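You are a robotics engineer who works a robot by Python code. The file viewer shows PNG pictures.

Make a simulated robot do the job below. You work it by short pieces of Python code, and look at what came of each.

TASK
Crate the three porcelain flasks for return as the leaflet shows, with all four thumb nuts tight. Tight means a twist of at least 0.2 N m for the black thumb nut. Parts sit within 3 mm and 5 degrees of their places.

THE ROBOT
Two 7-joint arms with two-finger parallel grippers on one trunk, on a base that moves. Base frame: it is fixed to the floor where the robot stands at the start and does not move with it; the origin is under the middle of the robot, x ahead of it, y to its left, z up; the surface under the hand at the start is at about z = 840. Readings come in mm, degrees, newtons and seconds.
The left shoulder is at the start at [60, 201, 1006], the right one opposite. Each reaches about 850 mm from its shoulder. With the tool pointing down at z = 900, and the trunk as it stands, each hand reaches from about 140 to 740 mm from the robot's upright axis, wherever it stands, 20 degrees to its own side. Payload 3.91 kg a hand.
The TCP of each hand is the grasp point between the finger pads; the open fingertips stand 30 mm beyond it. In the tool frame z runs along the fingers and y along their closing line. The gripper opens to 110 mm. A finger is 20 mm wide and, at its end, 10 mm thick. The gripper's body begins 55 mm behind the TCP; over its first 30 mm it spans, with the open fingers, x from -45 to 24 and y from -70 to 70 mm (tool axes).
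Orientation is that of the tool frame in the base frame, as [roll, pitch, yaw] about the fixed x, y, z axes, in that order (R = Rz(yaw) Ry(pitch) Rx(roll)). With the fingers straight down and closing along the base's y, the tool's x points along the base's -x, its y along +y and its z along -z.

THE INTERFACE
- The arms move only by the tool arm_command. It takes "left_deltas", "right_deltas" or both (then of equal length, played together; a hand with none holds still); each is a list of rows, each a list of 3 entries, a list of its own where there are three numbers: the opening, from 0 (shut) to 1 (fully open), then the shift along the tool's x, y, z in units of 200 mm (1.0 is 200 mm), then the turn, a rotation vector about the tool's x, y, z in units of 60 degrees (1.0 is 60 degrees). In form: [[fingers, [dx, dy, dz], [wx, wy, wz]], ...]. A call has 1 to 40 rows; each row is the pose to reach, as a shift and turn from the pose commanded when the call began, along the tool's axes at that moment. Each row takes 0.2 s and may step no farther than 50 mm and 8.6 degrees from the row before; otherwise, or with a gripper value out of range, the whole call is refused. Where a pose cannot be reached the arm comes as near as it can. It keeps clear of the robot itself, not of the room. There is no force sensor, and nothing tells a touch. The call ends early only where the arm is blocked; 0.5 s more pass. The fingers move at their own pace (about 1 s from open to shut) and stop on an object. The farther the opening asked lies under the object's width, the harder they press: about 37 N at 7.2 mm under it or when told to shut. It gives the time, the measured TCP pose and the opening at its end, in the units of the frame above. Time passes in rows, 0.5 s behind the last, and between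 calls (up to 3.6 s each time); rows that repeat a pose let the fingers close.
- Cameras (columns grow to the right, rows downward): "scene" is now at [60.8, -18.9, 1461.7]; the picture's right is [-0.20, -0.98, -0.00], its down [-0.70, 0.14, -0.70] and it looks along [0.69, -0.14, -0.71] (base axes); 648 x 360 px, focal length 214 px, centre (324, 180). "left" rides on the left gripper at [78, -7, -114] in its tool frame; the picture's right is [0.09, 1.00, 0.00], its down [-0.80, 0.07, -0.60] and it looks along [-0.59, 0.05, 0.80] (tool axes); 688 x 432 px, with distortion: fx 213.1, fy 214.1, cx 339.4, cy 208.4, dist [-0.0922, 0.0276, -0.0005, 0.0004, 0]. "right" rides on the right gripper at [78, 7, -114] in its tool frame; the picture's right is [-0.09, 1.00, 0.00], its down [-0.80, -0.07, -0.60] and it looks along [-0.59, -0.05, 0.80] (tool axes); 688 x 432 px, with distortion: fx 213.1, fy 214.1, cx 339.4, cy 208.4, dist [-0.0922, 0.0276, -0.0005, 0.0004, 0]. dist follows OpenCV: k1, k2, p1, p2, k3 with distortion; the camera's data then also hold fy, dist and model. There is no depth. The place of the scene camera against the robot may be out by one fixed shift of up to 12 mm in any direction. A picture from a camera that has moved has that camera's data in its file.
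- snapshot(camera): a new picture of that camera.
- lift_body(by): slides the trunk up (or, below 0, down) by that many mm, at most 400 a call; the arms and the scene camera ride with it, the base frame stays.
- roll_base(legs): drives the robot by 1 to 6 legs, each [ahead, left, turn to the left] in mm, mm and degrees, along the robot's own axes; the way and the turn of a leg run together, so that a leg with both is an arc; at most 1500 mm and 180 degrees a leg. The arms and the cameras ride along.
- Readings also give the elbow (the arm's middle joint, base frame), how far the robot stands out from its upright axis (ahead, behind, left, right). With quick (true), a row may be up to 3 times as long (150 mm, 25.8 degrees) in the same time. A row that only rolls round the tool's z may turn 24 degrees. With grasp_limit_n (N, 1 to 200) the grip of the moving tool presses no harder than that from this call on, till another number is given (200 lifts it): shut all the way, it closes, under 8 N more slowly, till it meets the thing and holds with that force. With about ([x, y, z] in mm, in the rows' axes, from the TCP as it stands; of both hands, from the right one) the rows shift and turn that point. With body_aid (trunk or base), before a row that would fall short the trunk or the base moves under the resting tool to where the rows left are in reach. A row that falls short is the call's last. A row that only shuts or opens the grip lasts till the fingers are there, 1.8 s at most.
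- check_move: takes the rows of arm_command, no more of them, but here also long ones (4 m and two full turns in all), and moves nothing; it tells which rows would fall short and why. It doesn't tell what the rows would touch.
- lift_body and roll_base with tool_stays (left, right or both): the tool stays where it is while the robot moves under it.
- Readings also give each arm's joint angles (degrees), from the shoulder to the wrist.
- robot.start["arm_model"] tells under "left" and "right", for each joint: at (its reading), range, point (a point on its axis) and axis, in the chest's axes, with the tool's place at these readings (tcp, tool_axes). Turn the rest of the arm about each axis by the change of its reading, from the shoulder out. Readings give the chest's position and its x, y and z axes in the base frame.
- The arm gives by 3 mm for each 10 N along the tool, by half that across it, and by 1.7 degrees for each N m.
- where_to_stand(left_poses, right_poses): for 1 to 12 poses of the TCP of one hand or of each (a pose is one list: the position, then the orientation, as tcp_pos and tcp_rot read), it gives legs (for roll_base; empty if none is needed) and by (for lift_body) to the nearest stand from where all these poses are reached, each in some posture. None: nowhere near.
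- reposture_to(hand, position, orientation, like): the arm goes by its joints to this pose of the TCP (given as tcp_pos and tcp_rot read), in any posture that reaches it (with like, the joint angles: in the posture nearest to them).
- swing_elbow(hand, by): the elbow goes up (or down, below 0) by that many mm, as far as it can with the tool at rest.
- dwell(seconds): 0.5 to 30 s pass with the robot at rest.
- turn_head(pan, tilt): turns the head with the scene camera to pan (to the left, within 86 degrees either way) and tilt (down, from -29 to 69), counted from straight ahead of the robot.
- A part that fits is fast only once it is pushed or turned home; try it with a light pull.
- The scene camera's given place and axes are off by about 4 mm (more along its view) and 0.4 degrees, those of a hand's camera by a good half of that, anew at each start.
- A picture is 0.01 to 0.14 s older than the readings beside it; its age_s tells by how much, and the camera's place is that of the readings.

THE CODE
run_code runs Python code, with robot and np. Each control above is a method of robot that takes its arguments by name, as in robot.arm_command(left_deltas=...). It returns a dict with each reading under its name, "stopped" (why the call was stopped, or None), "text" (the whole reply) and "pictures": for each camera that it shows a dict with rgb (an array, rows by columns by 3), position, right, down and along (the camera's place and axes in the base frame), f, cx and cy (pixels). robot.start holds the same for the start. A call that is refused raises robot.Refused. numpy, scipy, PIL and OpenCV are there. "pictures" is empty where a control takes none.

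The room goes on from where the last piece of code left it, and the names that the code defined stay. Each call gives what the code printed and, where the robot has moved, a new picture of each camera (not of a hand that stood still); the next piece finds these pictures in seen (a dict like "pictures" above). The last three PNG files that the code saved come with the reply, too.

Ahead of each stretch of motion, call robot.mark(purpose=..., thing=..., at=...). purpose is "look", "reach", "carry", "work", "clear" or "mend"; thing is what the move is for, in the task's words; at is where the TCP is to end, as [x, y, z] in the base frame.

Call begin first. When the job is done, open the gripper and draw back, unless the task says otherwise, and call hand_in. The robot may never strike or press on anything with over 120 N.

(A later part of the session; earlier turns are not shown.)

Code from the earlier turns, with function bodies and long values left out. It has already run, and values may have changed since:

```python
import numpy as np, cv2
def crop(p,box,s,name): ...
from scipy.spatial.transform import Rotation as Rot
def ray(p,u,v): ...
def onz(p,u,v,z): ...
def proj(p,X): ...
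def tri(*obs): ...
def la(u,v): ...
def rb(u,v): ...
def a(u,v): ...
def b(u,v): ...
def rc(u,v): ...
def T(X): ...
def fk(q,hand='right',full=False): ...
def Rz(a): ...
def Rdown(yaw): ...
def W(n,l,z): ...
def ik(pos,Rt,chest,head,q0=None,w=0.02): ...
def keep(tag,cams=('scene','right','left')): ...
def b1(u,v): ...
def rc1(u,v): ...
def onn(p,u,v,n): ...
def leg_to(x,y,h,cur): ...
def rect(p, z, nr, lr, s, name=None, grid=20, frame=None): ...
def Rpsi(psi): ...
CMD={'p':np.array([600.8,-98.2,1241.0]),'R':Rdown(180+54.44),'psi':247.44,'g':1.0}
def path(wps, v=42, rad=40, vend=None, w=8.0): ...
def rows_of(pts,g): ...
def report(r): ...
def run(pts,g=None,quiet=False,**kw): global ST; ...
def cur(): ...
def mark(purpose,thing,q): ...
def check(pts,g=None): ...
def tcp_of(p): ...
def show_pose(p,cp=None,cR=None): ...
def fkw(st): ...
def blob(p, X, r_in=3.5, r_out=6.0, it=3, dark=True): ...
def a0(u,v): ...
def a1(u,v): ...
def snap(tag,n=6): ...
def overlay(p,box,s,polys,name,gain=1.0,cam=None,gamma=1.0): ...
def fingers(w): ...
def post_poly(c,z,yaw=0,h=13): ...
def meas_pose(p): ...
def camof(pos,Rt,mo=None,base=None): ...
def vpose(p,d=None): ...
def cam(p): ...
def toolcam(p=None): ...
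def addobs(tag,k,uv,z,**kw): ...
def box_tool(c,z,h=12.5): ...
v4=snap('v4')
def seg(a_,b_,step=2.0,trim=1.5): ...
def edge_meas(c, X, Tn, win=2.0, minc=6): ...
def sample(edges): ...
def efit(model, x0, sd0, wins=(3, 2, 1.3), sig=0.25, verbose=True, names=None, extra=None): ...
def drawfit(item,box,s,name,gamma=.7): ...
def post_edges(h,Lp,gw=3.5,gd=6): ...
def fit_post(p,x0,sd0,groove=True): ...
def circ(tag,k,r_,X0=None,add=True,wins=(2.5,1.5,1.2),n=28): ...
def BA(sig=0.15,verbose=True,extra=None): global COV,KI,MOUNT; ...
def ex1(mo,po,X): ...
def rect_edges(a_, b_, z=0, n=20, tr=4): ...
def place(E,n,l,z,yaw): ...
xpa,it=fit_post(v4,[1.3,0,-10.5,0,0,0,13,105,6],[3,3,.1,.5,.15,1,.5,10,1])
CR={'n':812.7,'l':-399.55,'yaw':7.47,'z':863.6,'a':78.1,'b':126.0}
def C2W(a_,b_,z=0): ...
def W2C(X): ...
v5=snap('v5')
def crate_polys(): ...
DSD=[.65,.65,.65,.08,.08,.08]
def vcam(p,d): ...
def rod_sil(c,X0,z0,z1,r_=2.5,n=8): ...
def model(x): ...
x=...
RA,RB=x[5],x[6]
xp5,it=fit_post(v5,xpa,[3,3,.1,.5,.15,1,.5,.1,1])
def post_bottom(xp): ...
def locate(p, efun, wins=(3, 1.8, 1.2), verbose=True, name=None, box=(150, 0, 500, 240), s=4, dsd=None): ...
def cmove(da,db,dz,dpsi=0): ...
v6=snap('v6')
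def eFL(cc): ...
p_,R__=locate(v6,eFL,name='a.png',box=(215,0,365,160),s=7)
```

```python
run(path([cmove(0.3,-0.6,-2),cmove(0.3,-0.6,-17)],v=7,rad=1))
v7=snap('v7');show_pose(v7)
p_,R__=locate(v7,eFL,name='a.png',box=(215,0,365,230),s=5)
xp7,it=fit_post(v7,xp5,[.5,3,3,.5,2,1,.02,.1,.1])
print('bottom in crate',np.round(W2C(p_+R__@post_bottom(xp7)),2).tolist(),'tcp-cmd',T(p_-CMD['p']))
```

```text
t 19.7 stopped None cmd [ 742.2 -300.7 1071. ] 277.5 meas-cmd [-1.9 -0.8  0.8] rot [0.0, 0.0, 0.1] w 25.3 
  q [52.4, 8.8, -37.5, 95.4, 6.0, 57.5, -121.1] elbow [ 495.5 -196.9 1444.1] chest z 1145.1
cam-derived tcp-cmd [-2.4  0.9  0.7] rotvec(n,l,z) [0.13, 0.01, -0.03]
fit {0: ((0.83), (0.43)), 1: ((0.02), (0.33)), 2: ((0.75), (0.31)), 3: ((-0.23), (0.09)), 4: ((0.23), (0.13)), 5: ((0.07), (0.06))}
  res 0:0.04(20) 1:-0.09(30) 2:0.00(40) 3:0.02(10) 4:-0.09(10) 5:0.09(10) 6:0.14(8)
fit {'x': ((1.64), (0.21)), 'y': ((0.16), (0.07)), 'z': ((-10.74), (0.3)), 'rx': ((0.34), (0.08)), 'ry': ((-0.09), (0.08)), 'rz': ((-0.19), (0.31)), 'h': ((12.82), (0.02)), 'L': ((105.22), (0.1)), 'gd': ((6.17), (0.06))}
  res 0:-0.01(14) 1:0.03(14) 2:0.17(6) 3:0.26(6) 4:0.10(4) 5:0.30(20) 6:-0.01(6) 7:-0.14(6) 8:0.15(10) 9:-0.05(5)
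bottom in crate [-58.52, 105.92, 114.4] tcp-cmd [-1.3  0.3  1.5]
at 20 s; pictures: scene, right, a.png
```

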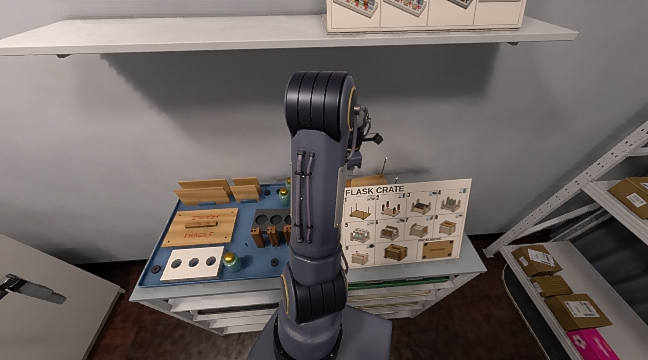

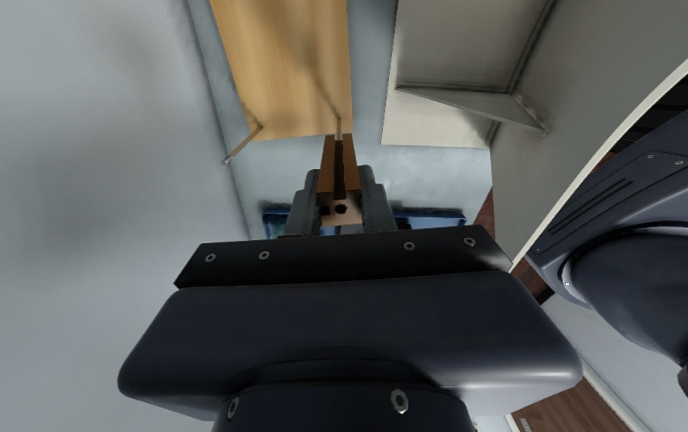

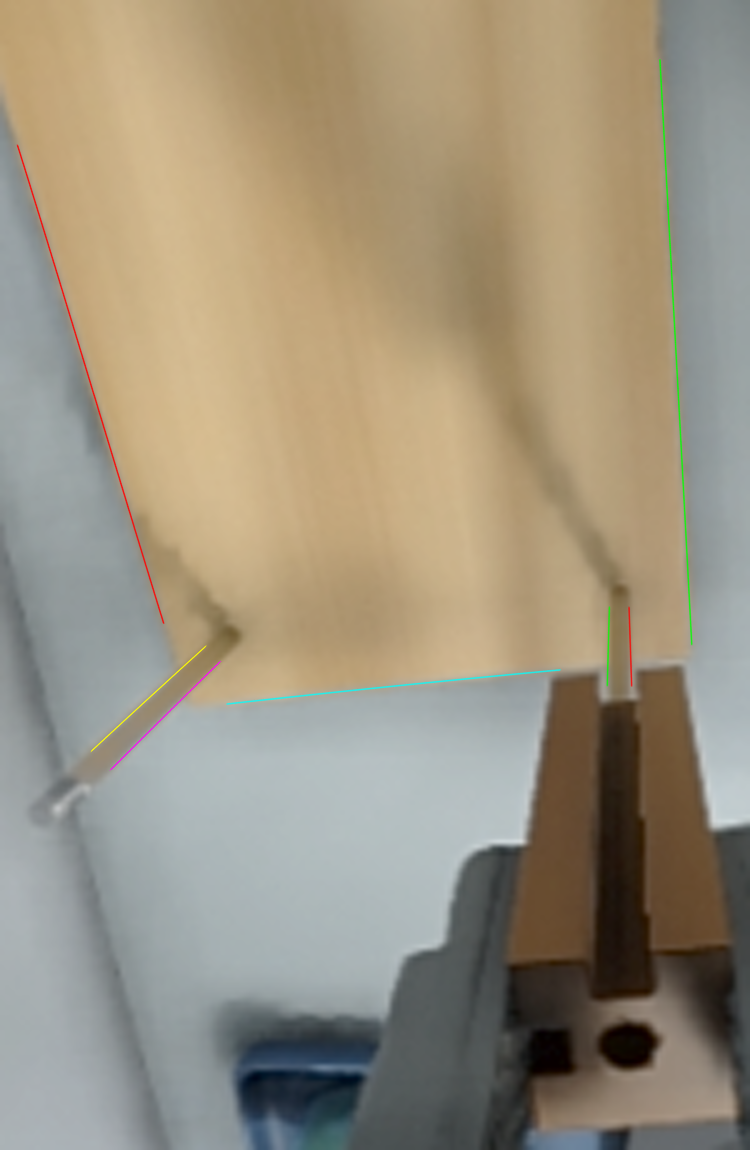

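```python
run(path([cmove(0.8,-0.3,-95)],v=22))
v8=snap('v8');show_pose(v8)
def eFL2(cc):
    a_=CR['a'];return [('s',(a_,0,0),(a_,100,0),20),('s',(-a_,0,0),(-a_,110,0),30),('s',(-a_+55,126,0),(a_-12,126,0),40)]+rod_sil(cc,np.array([RA,RB,0.]),20,100,2.74,10)
p_,R__=locate(v8,eFL2,name='a.png',box=(120,0,420,240),s=4)
xp8,it=fit_post(v8,xp5,[.5,3,3,.5,2,1,.02,.1,.1])
print('bottom in crate',np.round(W2C(p_+R__@post_bottom(xp8)),2).tolist(),'top',np.round(W2C(p_+R__@xp8[:3]),2).tolist(),'tcp-cmd',T(p_-CMD['p']))
```

```text
t 21.2 stopped None cmd [ 743.  -300.9  976. ] 277.5 meas-cmd [-3.  -1.3  2.5] rot [-0.2, 0.1, -0.1] w 25.3 
  q [59.3, 20.6, -33.9, 99.2, 16.2, 44.4, -129.3] elbow [ 552.7 -193.  1409. ] chest z 1145.1
cam-derived tcp-cmd [-1.5 -0.3  1.9] rotvec(n,l,z) [0.12, 0.33, -0.0]
fit {0: ((0.25), (0.18)), 1: ((-0.61), (0.19)), 2: ((-0.27), (0.18)), 3: ((-0.01), (0.06)), 4: ((0.03), (0.08)), 5: ((0.1), (0.06))}
  res 0:0.01(20) 1:0.02(30) 2:-0.02(40) 3:0.15(10) 4:-0.06(10)
fit {'x': ((1.66), (0.21)), 'y': ((0.45), (0.07)), 'z': ((-10.74), (0.29)), 'rx': ((0.53), (0.08)), 'ry': ((-0.02), (0.09)), 'rz': ((-0.13), (0.33)), 'h': ((12.82), (0.02)), 'L': ((105.23), (0.1)), 'gd': ((6.19), (0.07))}
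  res 0:-0.00(14) 1:0.07(14) 2:0.26(4) 3:0.19(6) 4:1.15(4) 5:0.08(19) 6:-0.05(6) 7:-0.04(6) 8:-0.07(10) 9:-0.14(5)
bottom in crate [-58.52, 104.43, 19.82] top [-58.98, 104.17, 125.05] tcp-cmd [-1.9 -1.4  1.9]
at 21 s; pictures: scene, right, a.png
```

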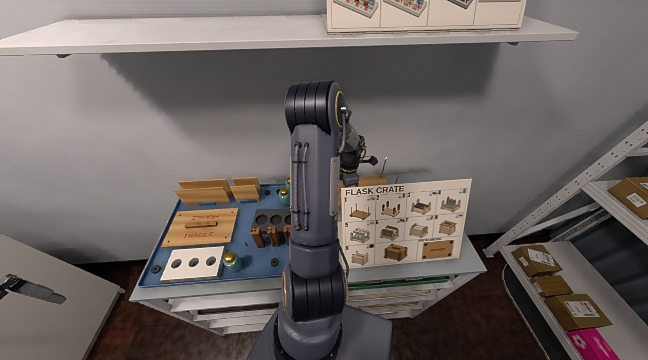

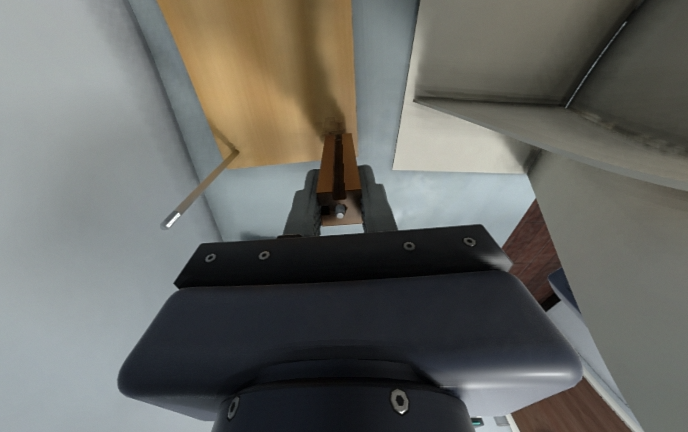

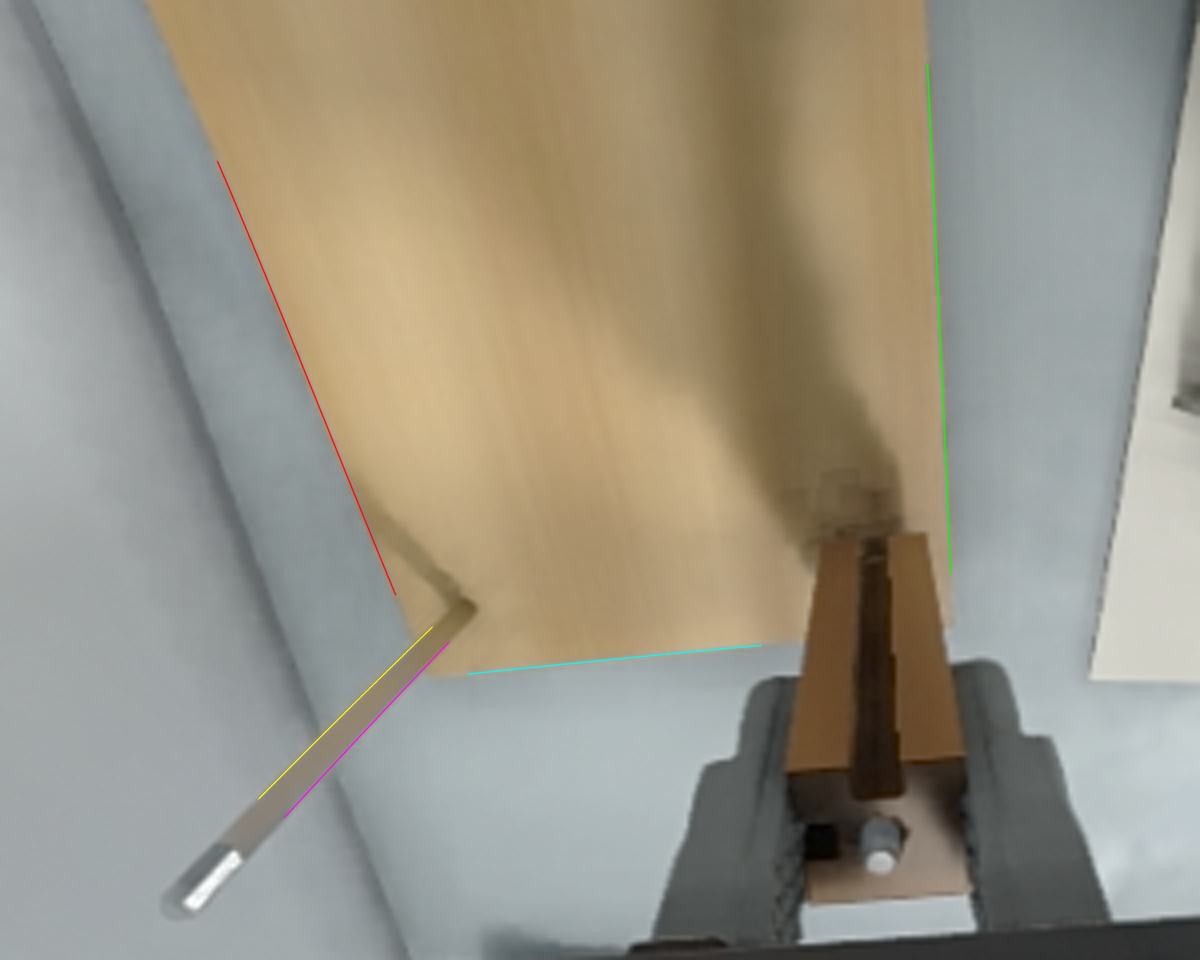

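```python
run(path([cmove(0.9,0.9,-21)],v=10))
v9=snap('v9',3);show_pose(v9)
mark('clear','corner post',cur()+[0,0,110,0])
q=cur();run([q],[0.40])
v10=snap('v10');show_pose(v10)
p_,R__=locate(v10,eFL2,name='a.png',box=(120,0,420,240),s=4)
xp10,it=fit_post(v10,xp5,[.5,3,3,.5,2,3,.02,.1,.1])
print('bottom in crate',np.round(W2C(p_+R__@post_bottom(xp10)),2).tolist(),'top',np.round(W2C(p_+R__@xp10[:3]),2).tolist(),'tcp-cmd',T(p_-CMD['p']))
drawfit(it,(270,110,410,250),7,'b.png')
```

```text
t 22.3 stopped None cmd [ 743.8 -299.9  955. ] 277.5 meas-cmd [-3.1 -1.7  6.7] rot [-0.2, 0.0, -0.1] w 25.3 
  q [60.3, 23.1, -32.7, 99.3, 17.7, 42.1, -130.0] elbow [ 566.9 -189.6 1402.3] chest z 1145.6
cam-derived tcp-cmd [-2.3 -0.1  5.9] rotvec(n,l,z) [0.08, 0.24, 0.01]
t 23.2 stopped None cmd [ 743.8 -299.9  955. ] 277.5 meas-cmd [-2.7  1.4  0.7] rot [-0.3, 0.0, 0.0] w 44.4 
  q [60.2, 23.4, -32.5, 99.5, 17.9, 41.6, -130.0] elbow [ 568.1 -190.1 1391.2] chest z 1144.7
cam-derived tcp-cmd [-1.1  1.9  2.1] rotvec(n,l,z) [0.11, 0.3, 0.03]
fit {0: ((0.26), (0.17)), 1: ((-0.5), (0.16)), 2: ((-0.1), (0.17)), 3: ((0.02), (0.06)), 4: ((0.06), (0.09)), 5: ((0.07), (0.06))}
  res 0:-0.01(20) 1:-0.01(30) 2:-0.04(40) 3:0.18(10) 4:-0.10(10)
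fit {'x': ((3.85), (0.26)), 'y': ((1.51), (0.08)), 'z': ((-14.85), (0.37)), 'rx': ((0.89), (0.09)), 'ry': ((-0.24), (0.1)), 'rz': ((-0.26), (0.35)), 'h': ((12.85), (0.03)), 'L': ((105.2), (0.1)), 'gd': ((5.91), (0.13))}
  res 0:0.18(13) 1:-0.06(14) 2:-0.29(5) 3:0.54(4) 4:0.59(3) 5:0.07(19) 6:-0.01(6) 7:0.07(6) 8:-0.04(9) 9:0.09(5)
bottom in crate [-57.4, 105.99, 2.34] top [-58.39, 105.39, 107.53] tcp-cmd [-1.5  1.2  1.3]
at 23 s; pictures: scene, right, a.png, b.png
```

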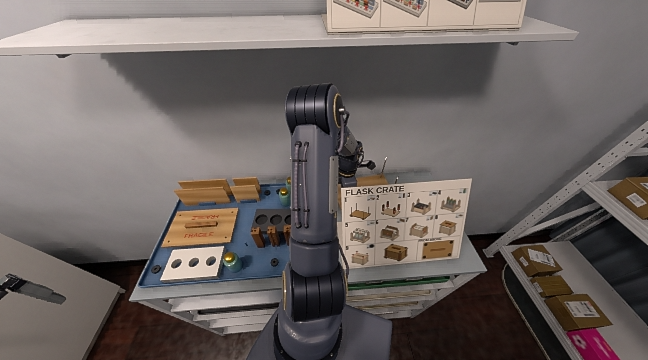

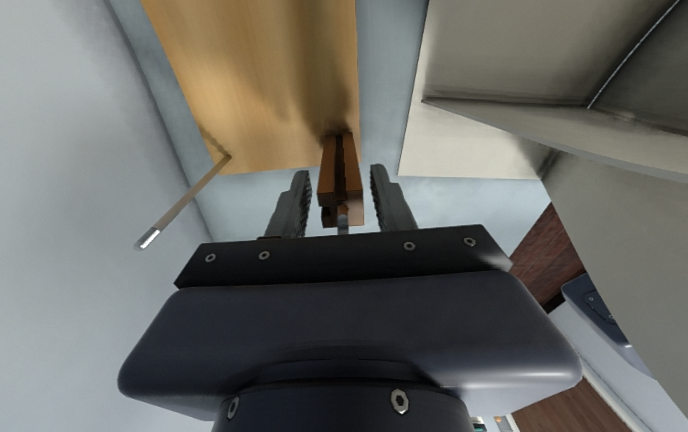

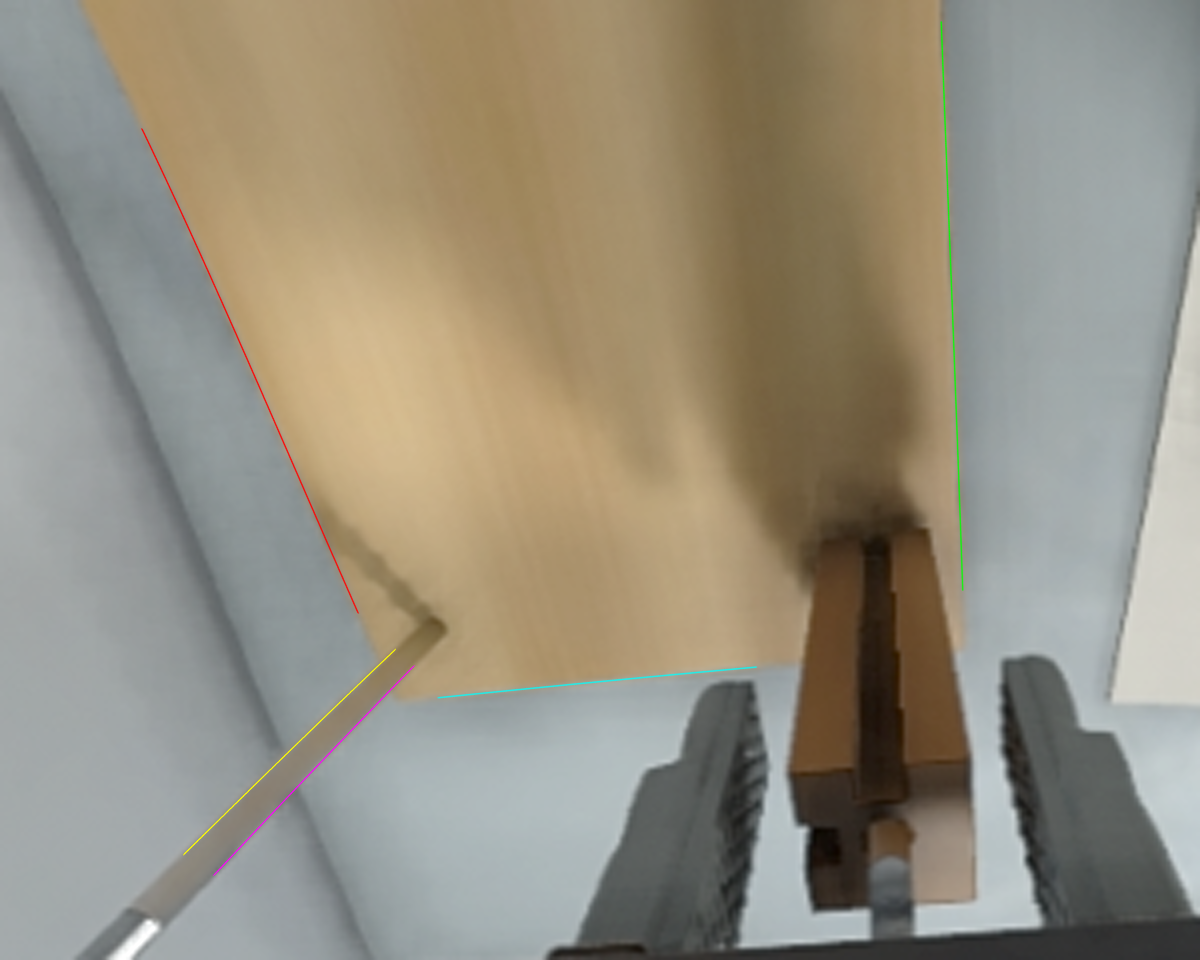

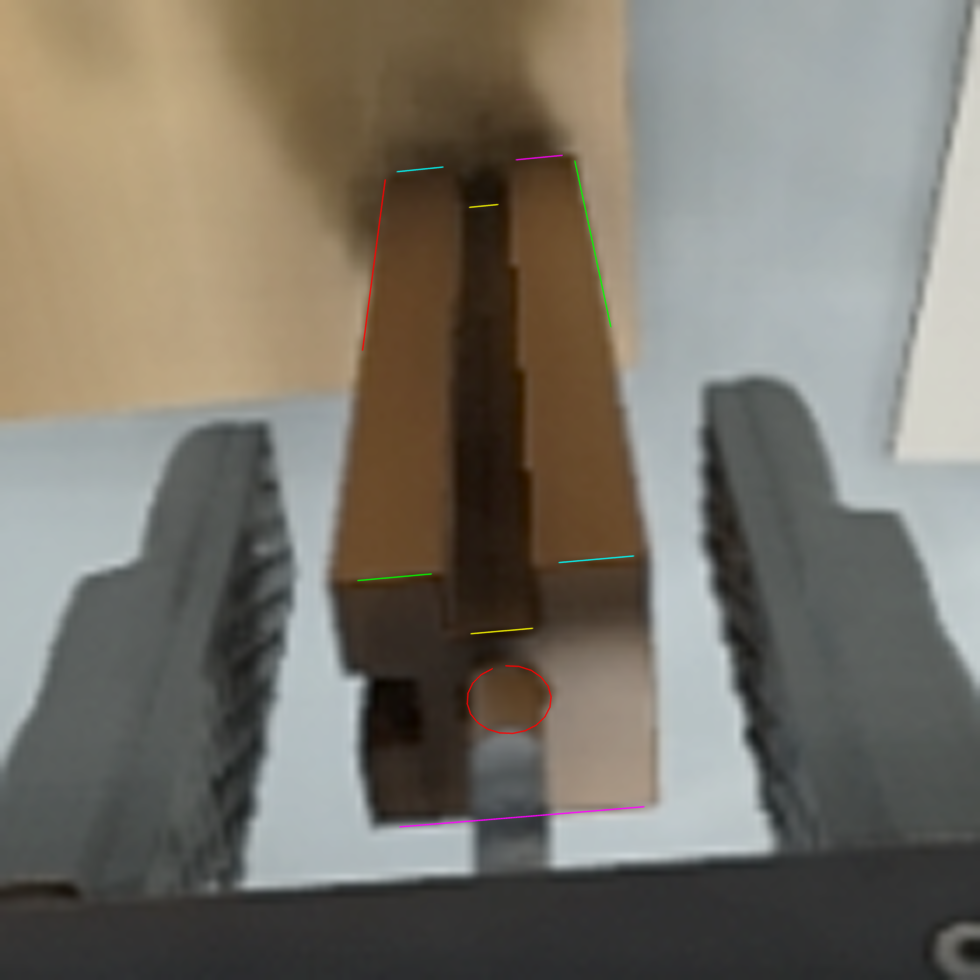

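```python
c=cur();tgt=(596.8,29.6,937,270)
mark('reach','corner post',tgt)
run(path([(c[0],c[1],1060,277.5),(730,-140,1060,274),(597,29.6,1045,270),tgt],rad=[25,70,35]))
v11=snap('v11');show_pose(v11)
def top_in_tool(p,ztool=-10.5,guess=(1,0)):
    c=toolcam(p)
    def model(x): return [(c,*sample([('c',(x[0],x[1],ztool),x[2],0,360,28)]))]
    x=efit(model,[guess[0],guess[1],3.7],[5,5,.2],wins=(5,3,1.5,1.2),verbose=False);return x,model(x)[0]
x,it=top_in_tool(v11);print(x);drawfit(it,(270,110,410,250),6,'a.png')
```

```text
t 26.5 stopped None cmd [596.8  29.6 937. ] 270.0 meas-cmd [-3.7 -0.1  2. ] rot [-0.2, -0.1, -0.1] w 44.4 
  q [13.4, 24.6, -16.7, 121.5, -23.9, 27.2, -30.1] elbow [ 520.5  -94.3 1424.1] chest z 1146.1
cam-derived tcp-cmd [-2.   2.6  2. ] rotvec(n,l,z) [-0.12, 0.21, -0.05]
[ 1.4 -0.6  3.6]
at 26 s; pictures: scene, right, a.png
```

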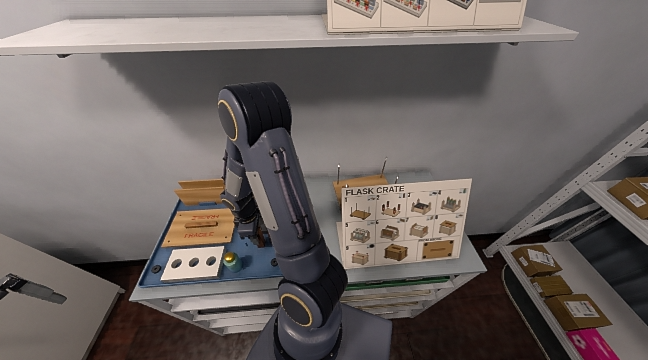

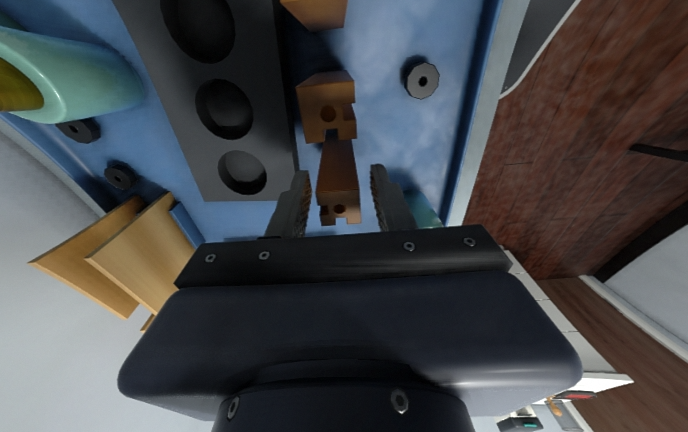

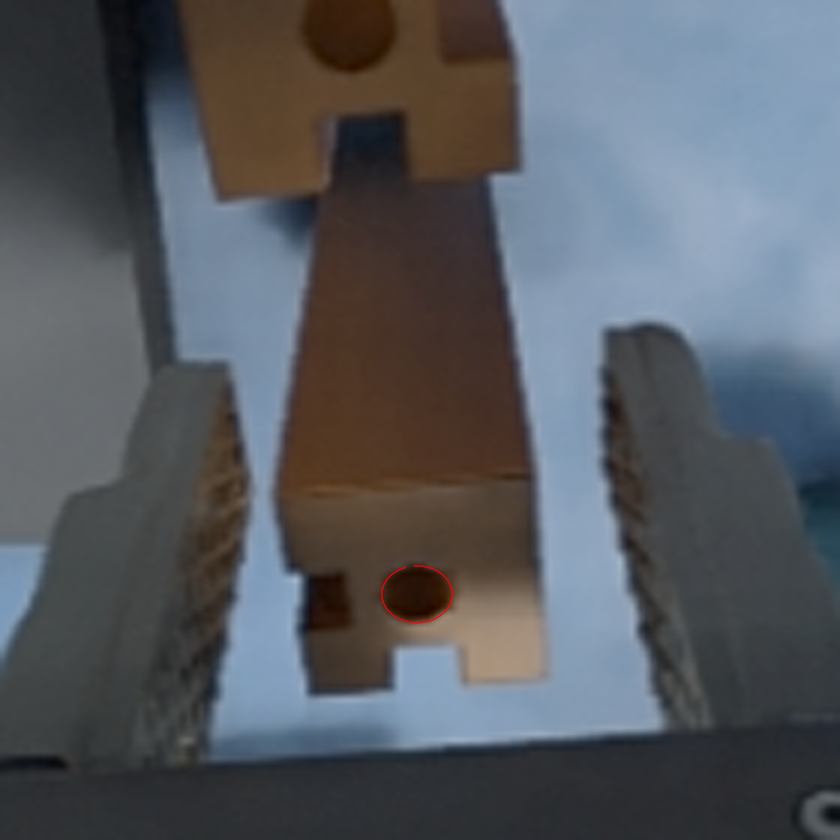

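```python
def rodT(sa,sb): return T(C2W(sa*RA,sb*RB))
print(rodT(-1,-1),rodT(1,-1),rodT(1,1))
q=cur();run([q],[0.0],quiet=True)
t=rodT(-1,-1);tgt=(t[0]+1.0,t[1]+2.0,1102,277.5)
mark('carry','corner post',(t[0],t[1],960))
print(check([np.array(x) for x in [(597,29.6,1085,270),(740,-200,1118,275),tgt,(tgt[0],tgt[1],960,277.5),tgt,(885.5,-494.5,1102,277.5)]]))
run(path([(q[0],q[1],1090,270),(735,-170,1120,275),(tgt[0],tgt[1],1120,277.5),tgt],rad=[45,70,15]))
v12=snap('v12');show_pose(v12)
overlay(cam(v12),(180,0,440,240),5,crate_polys(),'a.png',gamma=.8)
```

```text
[ 769.5 -511.8  863.6] [ 884.3 -496.6  863.6] [ 856.7 -287.4  863.6]
every row is in reach
t 32.0 stopped None cmd [ 770.5 -509.8 1102. ] 277.5 meas-cmd [-3.8 -2.7  3. ] rot [-0.3, 0.2, -0.3] w 25.7 
  q [85.2, 32.0, -47.0, 57.5, 34.2, 82.2, -153.6] elbow [ 594.3 -254.5 1355.5] chest z 1145.3
cam-derived tcp-cmd [-3.6 -1.9  1.9] rotvec(n,l,z) [0.25, 0.27, -0.16]
at 32 s; pictures: scene, right, a.png
```

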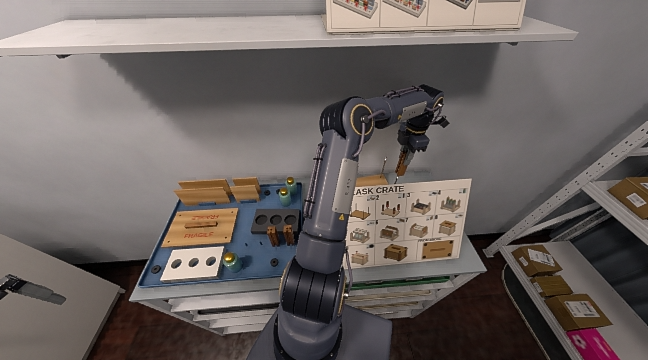

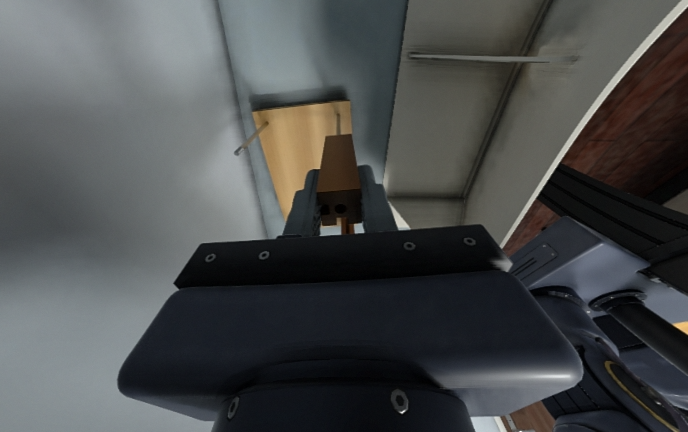

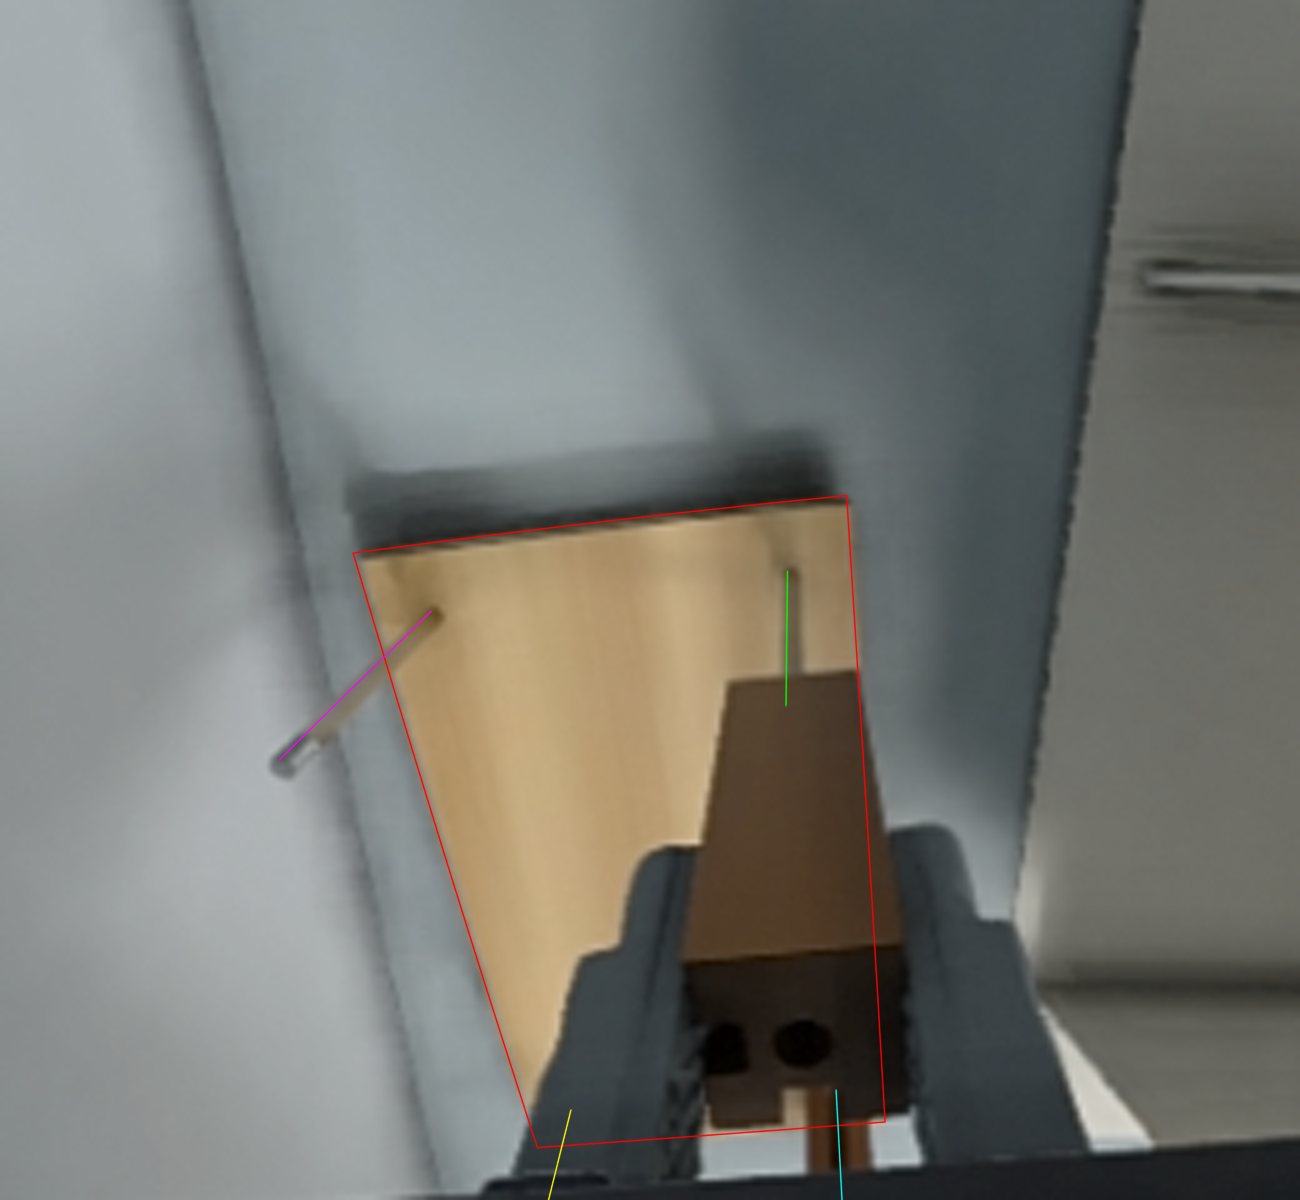

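```python
def post_edges2(h,Lp,near,far,gw=3.5,gd=6):
    E=[('s',(h,-h,45),(h,-h,Lp-3),14),('s',(h,h,45),(h,h,Lp-3),14),('s',(h,-h+1.5,Lp),(h,-gw-1.5,Lp),6),('s',(h,h-1.5,Lp),(h,gw+1.5,Lp),6),
            ('c',(0,0,0),3.65,0,360,20),('s',(h,-h+2,0),(h,-gw-1.5,0),6),('s',(h,h-2,0),(h,gw+1.5,0),6),('s',(-h,-h+3,0),(-h,-gw-1.5,0),5),('s',(-h,h-3,0),(-h,gw+1.5,0),5)]
    return E
def fit_post2(p,x0=(1.5,0.2,-10.5,.3,-.1,0),sd0=(3,3,.7,1,.3,2),Lp=105.2):
    c=toolcam(p);X,Tn,ID=sample(post_edges2(12.83,Lp,0,0))
    def model(x):
        Rp=Rot.from_rotvec(np.radians(x[3:6])).as_matrix();return [(c,X@Rp.T+x[:3],Tn@Rp.T,ID)]
    x=efit(model,x0,sd0,names='x y z rx ry rz'.split());return np.r_[x,12.83,Lp,6],model(x)[0]
xq,it=fit_post2(v5);print(post_bottom(xq))
xpb,it=fit_post2(v12);print(post_bottom(xpb));drawfit(it,(270,110,410,250),6,'b.png')
def eFR(cc):
    a_=CR['a'];return [('s',(a_,-105,0),(a_,30,0),25),('s',(-a_,-122,0),(-a_,-80,0),16),('s',(-a_+4,-126,0),(a_-4,-126,0),40)]+rod_sil(cc,np.array([RA,-RB,0.]),15,100,2.74,10)+rod_sil(cc,np.array([-RA,-RB,0.]),15,85,2.74,10)
p_,R__=locate(v12,eFR,name='a.png',box=(215,70,385,230),s=7,dsd=[1.5,1.5,.8,.09,.09,.12])
print('bottom in crate',np.round(W2C(p_+R__@post_bottom(xpb)),2).tolist(),'tcp-cmd',T(p_-CMD['p']))
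```

```text
fit {'x': ((1.66), (0.17)), 'y': ((0.21), (0.06)), 'z': ((-10.77), (0.23)), 'rx': ((0.36), (0.07)), 'ry': ((-0.2), (0.07)), 'rz': ((-0.4), (0.29))}
  res 0:0.02(14) 1:0.02(14) 2:0.07(6) 3:0.10(6) 4:0.03(20) 5:0.04(6) 6:-0.08(6) 7:0.02(5) 8:-0.08(5)
[ 1.3 -0.4 94.4]
fit {'x': ((1.38), (0.18)), 'y': ((0.03), (0.06)), 'z': ((-10.08), (0.25)), 'rx': ((0.26), (0.07)), 'ry': ((-0.55), (0.07)), 'rz': ((-0.32), (0.28))}
  res 0:0.05(14) 1:-0.03(14) 2:0.03(6) 3:0.06(6) 4:-0.03(20) 5:0.04(6) 6:-0.13(6) 7:0.09(5) 8:-0.09(5)
[ 0.4 -0.4 95.1]
fit {0: ((1.24), (0.37)), 1: ((-0.38), (0.68)), 2: ((0.48), (0.49)), 3: ((-0.52), (0.17)), 4: ((0.09), (0.1)), 5: ((0.07), (0.07))}
  res 0:0.08(25) 1:-0.18(16) 2:0.14(39) 3:-0.44(10) 4:-0.45(10) 5:0.08(10) 6:0.35(10)
bottom in crate [-59.41, -106.55, 146.19] tcp-cmd [-2.4 -2.4  2.9]
at 32 s; pictures: b.png, a.png
```

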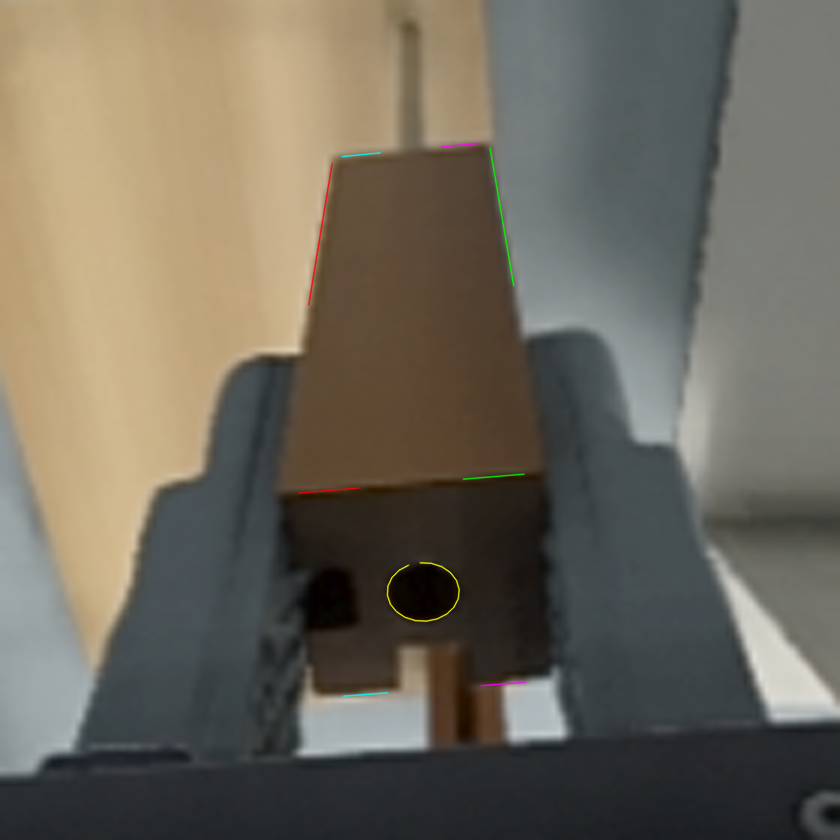

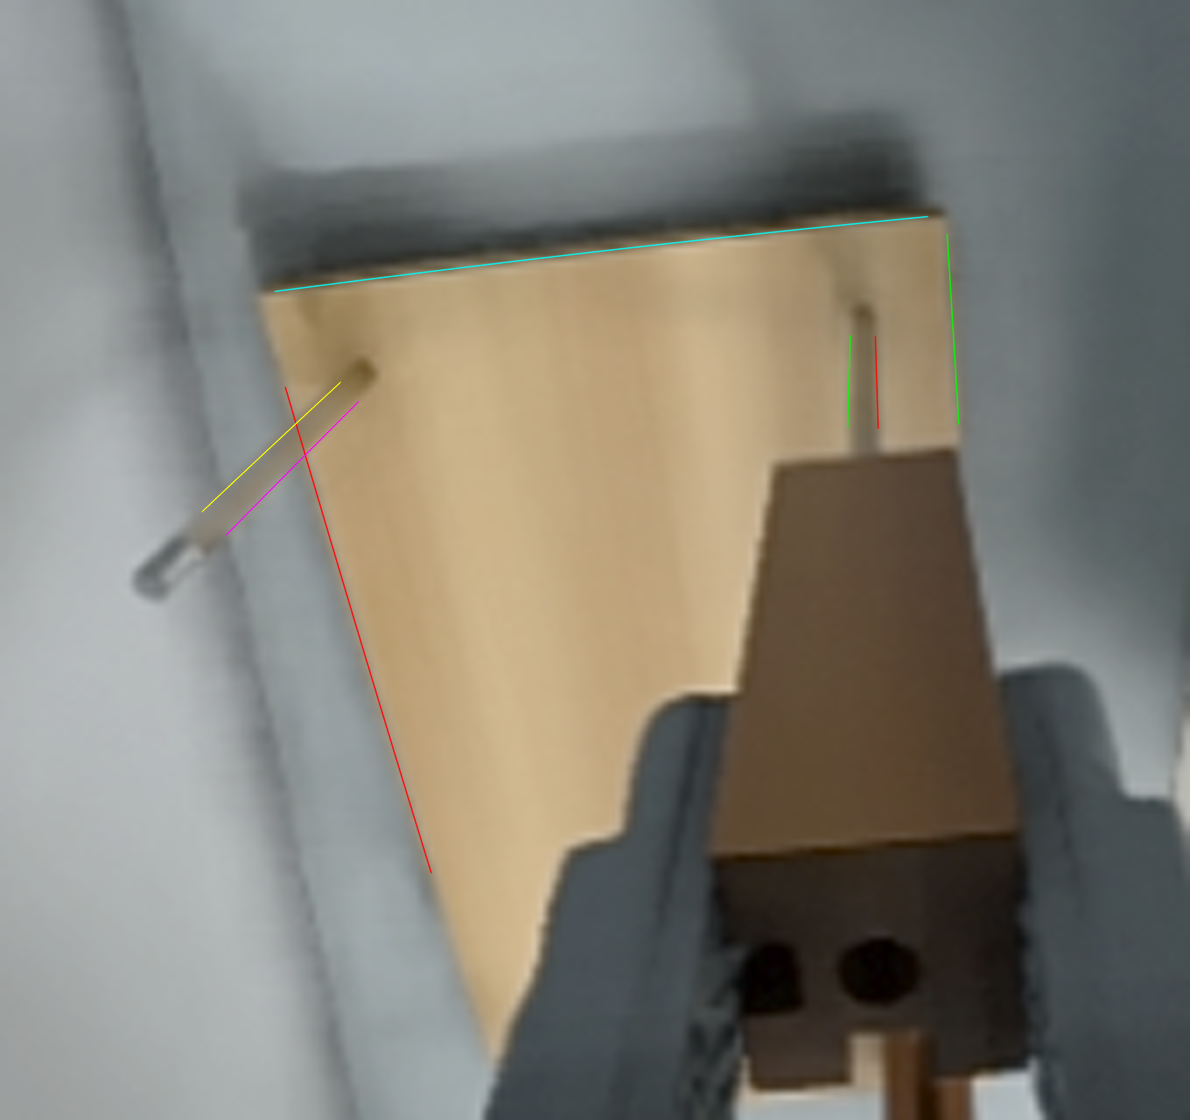

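```python
def eFR(cc):
    a_=CR['a'];return [('s',(a_,-105,0),(a_,30,0),25),('s',(-a_,-122,0),(-a_,-80,0),16),('s',(-a_+4,-126,-5),(a_-4,-126,-5),6)]+rod_sil(cc,np.array([RA,-RB,0.]),10,105,2.74,22)+rod_sil(cc,np.array([-RA,-RB,0.]),15,85,2.74,10)
p_,R__=locate(v12,eFR,name='a.png',box=(215,70,385,230),s=7,dsd=[1.5,1.5,.8,.09,.09,.12])
print('bottom in crate',np.round(W2C(p_+R__@post_bottom(xpb)),2).tolist(),'tcp-cmd',T(p_-CMD['p']))
c=cam(v12)
for nm,uv,z in [('BR foot',(215+363/7-.43,70+372/7-.43),0),('FR foot',(215+863/7-.43,70+315/7-.43),0),('BR tip',(215+152/7-.43,70+581/7-.43),130)]:
    print(nm,W2C(onz(c,*uv,CR['z']+z)))
c=cam(v6)
for nm,uv,z in [('BL foot',(215+347/7-.43,867/7-.43),0),('FL foot',(215+869/7-.43,808/7-.43),0),('BL tip',(215+115/7-.43,1089/7-.43),130)]:
    print(nm,W2C(onz(c,*uv,CR['z']+z)))
```

```text
fit {0: ((1.37), (0.41)), 1: ((-1.51), (0.54)), 2: ((0.73), (0.54)), 3: ((-0.09), (0.11)), 4: ((0.1), (0.11)), 5: ((0.24), (0.14))}
  res 0:0.02(24) 1:-0.19(16) 2:1.20(6) 3:-0.01(21) 4:-0.10(22) 5:0.07(10) 6:0.32(10)
bottom in crate [-59.26, -106.95, 146.43] tcp-cmd [-2.  -3.4  3.2]
BR foot [  58.8 -105.     0. ]
FR foot [ -58.1 -105.8    0. ]
BR tip [  57.  -106.4  130. ]
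BL foot [ 59.5 106.3   0. ]
FL foot [-57.9 105.5   0. ]
BL tip [ 57.2 104.9 130. ]
at 32 s; pictures: a.png
```

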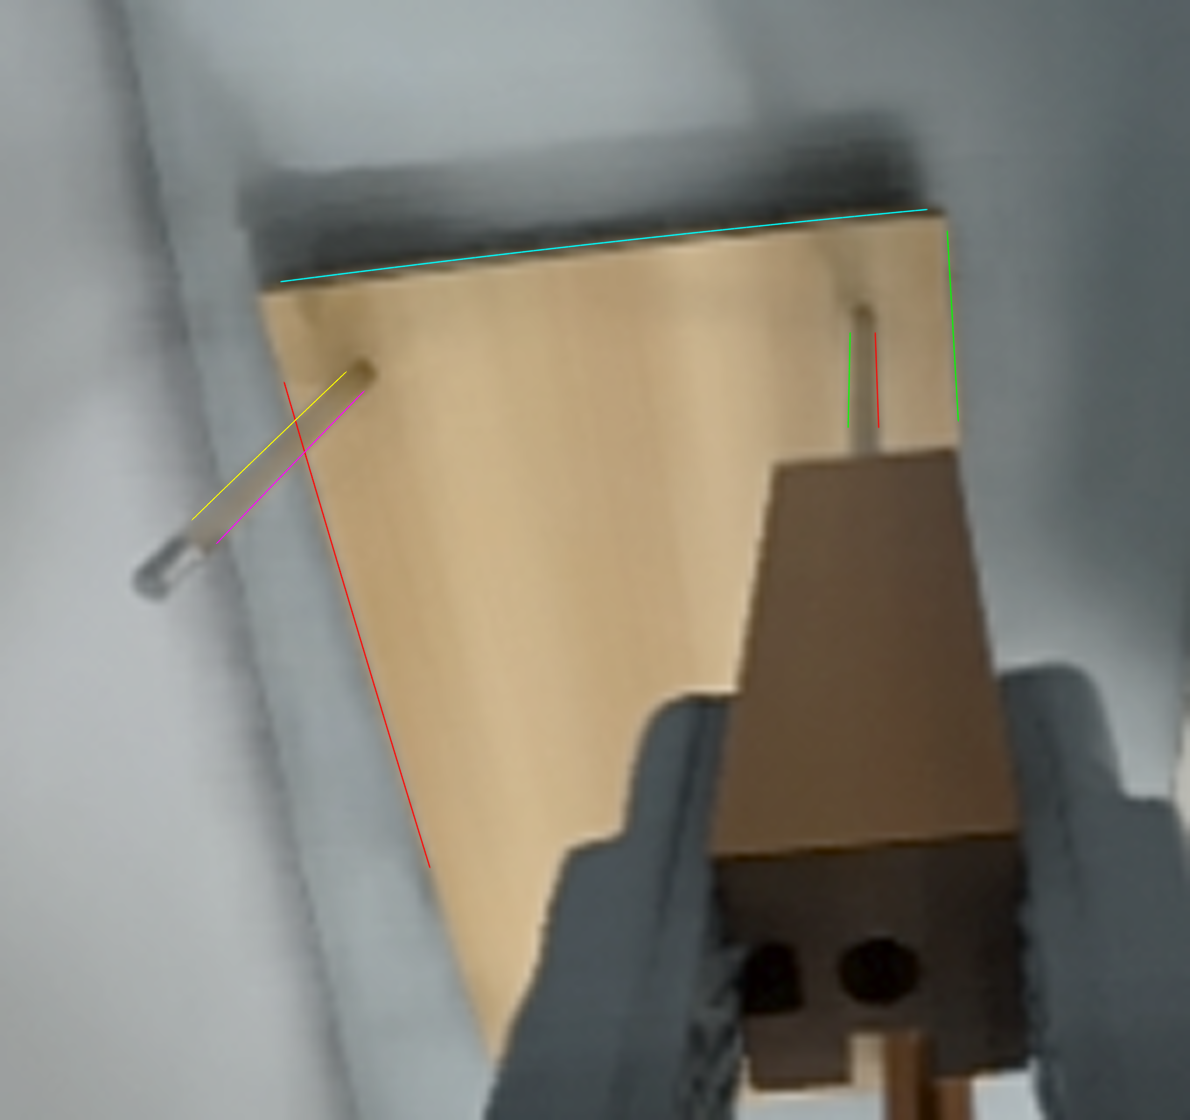

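```python
def eFR(cc):
    a_=CR['a'];return [('s',(a_,-105,0),(a_,30,0),25),('s',(-a_,-122,0),(-a_,-85,0),16),('s',(-a_+4,-125.7,0),(a_-4,-125.7,0),10)]+rod_sil(cc,np.array([RA,-RB,0.]),10,105,2.74,22)+rod_sil(cc,np.array([-RA,-RB,0.]),15,75,2.74,10)
run(path([cmove(1.4,1.2,-9)],v=8))
v13=snap('v13')
p_,R__=locate(v13,eFR,dsd=[1.5,1.5,.8,.09,.09,.12])
print('bottom in crate',np.round(W2C(p_+R__@post_bottom(xpb)),2).tolist(),'top',np.round(W2C(p_+R__@xpb[:3]),2).tolist(),'tcp-cmd',T(p_-CMD['p']))
```

```text
t 33.0 stopped None cmd [ 771.8 -508.4 1093. ] 277.5 meas-cmd [-1.7 -1.9  0.1] rot [-0.3, 0.2, -0.3] w 25.7 
  q [84.5, 32.5, -46.7, 58.7, 34.2, 80.5, -153.4] elbow [ 595.3 -258.3 1351.7] chest z 1145.3
fit {0: ((0.43), (0.37)), 1: ((-1.1), (0.45)), 2: ((0.9), (0.52)), 3: ((-0.08), (0.1)), 4: ((0.11), (0.1)), 5: ((0.26), (0.11))}
  res 0:0.03(24) 1:-0.20(16) 2:0.57(10) 3:-0.11(22) 4:-0.09(22) 5:0.19(10) 6:0.20(10)
bottom in crate [-57.0, -104.2, 135.14] top [-56.74, -105.49, 240.34] tcp-cmd [-1.3 -1.8  0.9]
at 33 s; pictures: scene, right
```

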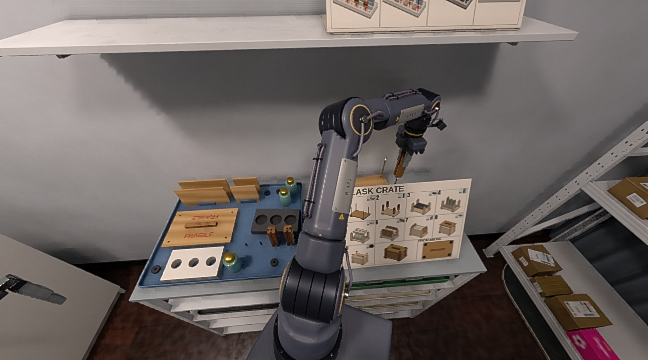

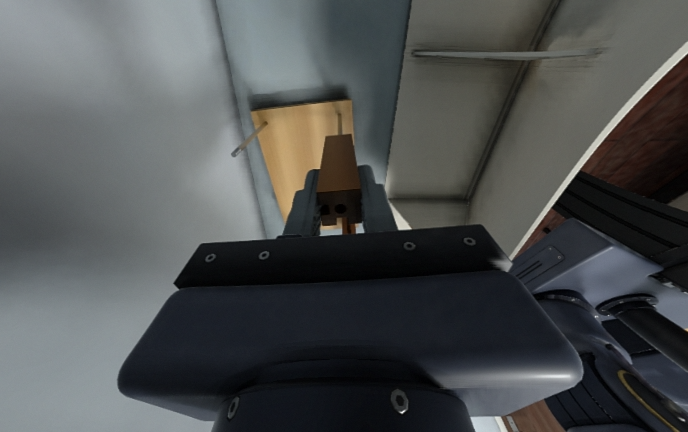

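```python
run([cmove(-0.8,-1.1,0)]+path([cmove(-0.8,-1.1,-14)],v=6))
v14=snap('v14');show_pose(v14)
p_,R__=locate(v14,eFR,dsd=[1.5,1.5,1.5,.09,.09,.12])
xq,it=fit_post2(v14,sd0=(3,3,3,1,1,2))
print('bottom in crate',np.round(W2C(p_+R__@post_bottom(xq)),2).tolist(),'top',np.round(W2C(p_+R__@xq[:3]),2).tolist(),'tcp-cmd',T(p_-CMD['p']))
```

```text
t 34.3 stopped None cmd [ 771.1 -509.6 1079. ] 277.5 meas-cmd [-2.9 -0.7  1.6] rot [-0.3, 0.1, -0.2] w 25.7 
  q [84.6, 33.4, -46.2, 59.5, 34.4, 79.0, -153.7] elbow [ 596.8 -255.2 1345.6] chest z 1145.3
cam-derived tcp-cmd [-1.7 -0.3  0.8] rotvec(n,l,z) [0.07, 0.42, -0.25]
fit {0: ((1.6), (0.39)), 1: ((-1.55), (0.41)), 2: ((1.31), (0.54)), 3: ((-0.05), (0.09)), 4: ((0.16), (0.11)), 5: ((0.27), (0.13))}
  res 0:0.06(24) 1:-0.21(16) 2:0.52(10) 3:-0.02(22) 4:-0.14(22) 5:0.17(10) 6:0.23(10)
fit {'x': ((1.28), (0.18)), 'y': ((-0.01), (0.06)), 'z': ((-9.94), (0.26)), 'rx': ((0.23), (0.07)), 'ry': ((-0.53), (0.07)), 'rz': ((-0.37), (0.29))}
  res 0:0.05(14) 1:-0.02(14) 2:0.05(6) 3:0.04(6) 4:-0.12(20) 5:0.03(6) 6:-0.14(6) 7:0.05(5) 8:-0.10(5)
bottom in crate [-57.05, -105.35, 122.66] top [-56.54, -106.42, 227.86] tcp-cmd [-0.4 -1.6  2.5]
at 34 s; pictures: scene, right
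```

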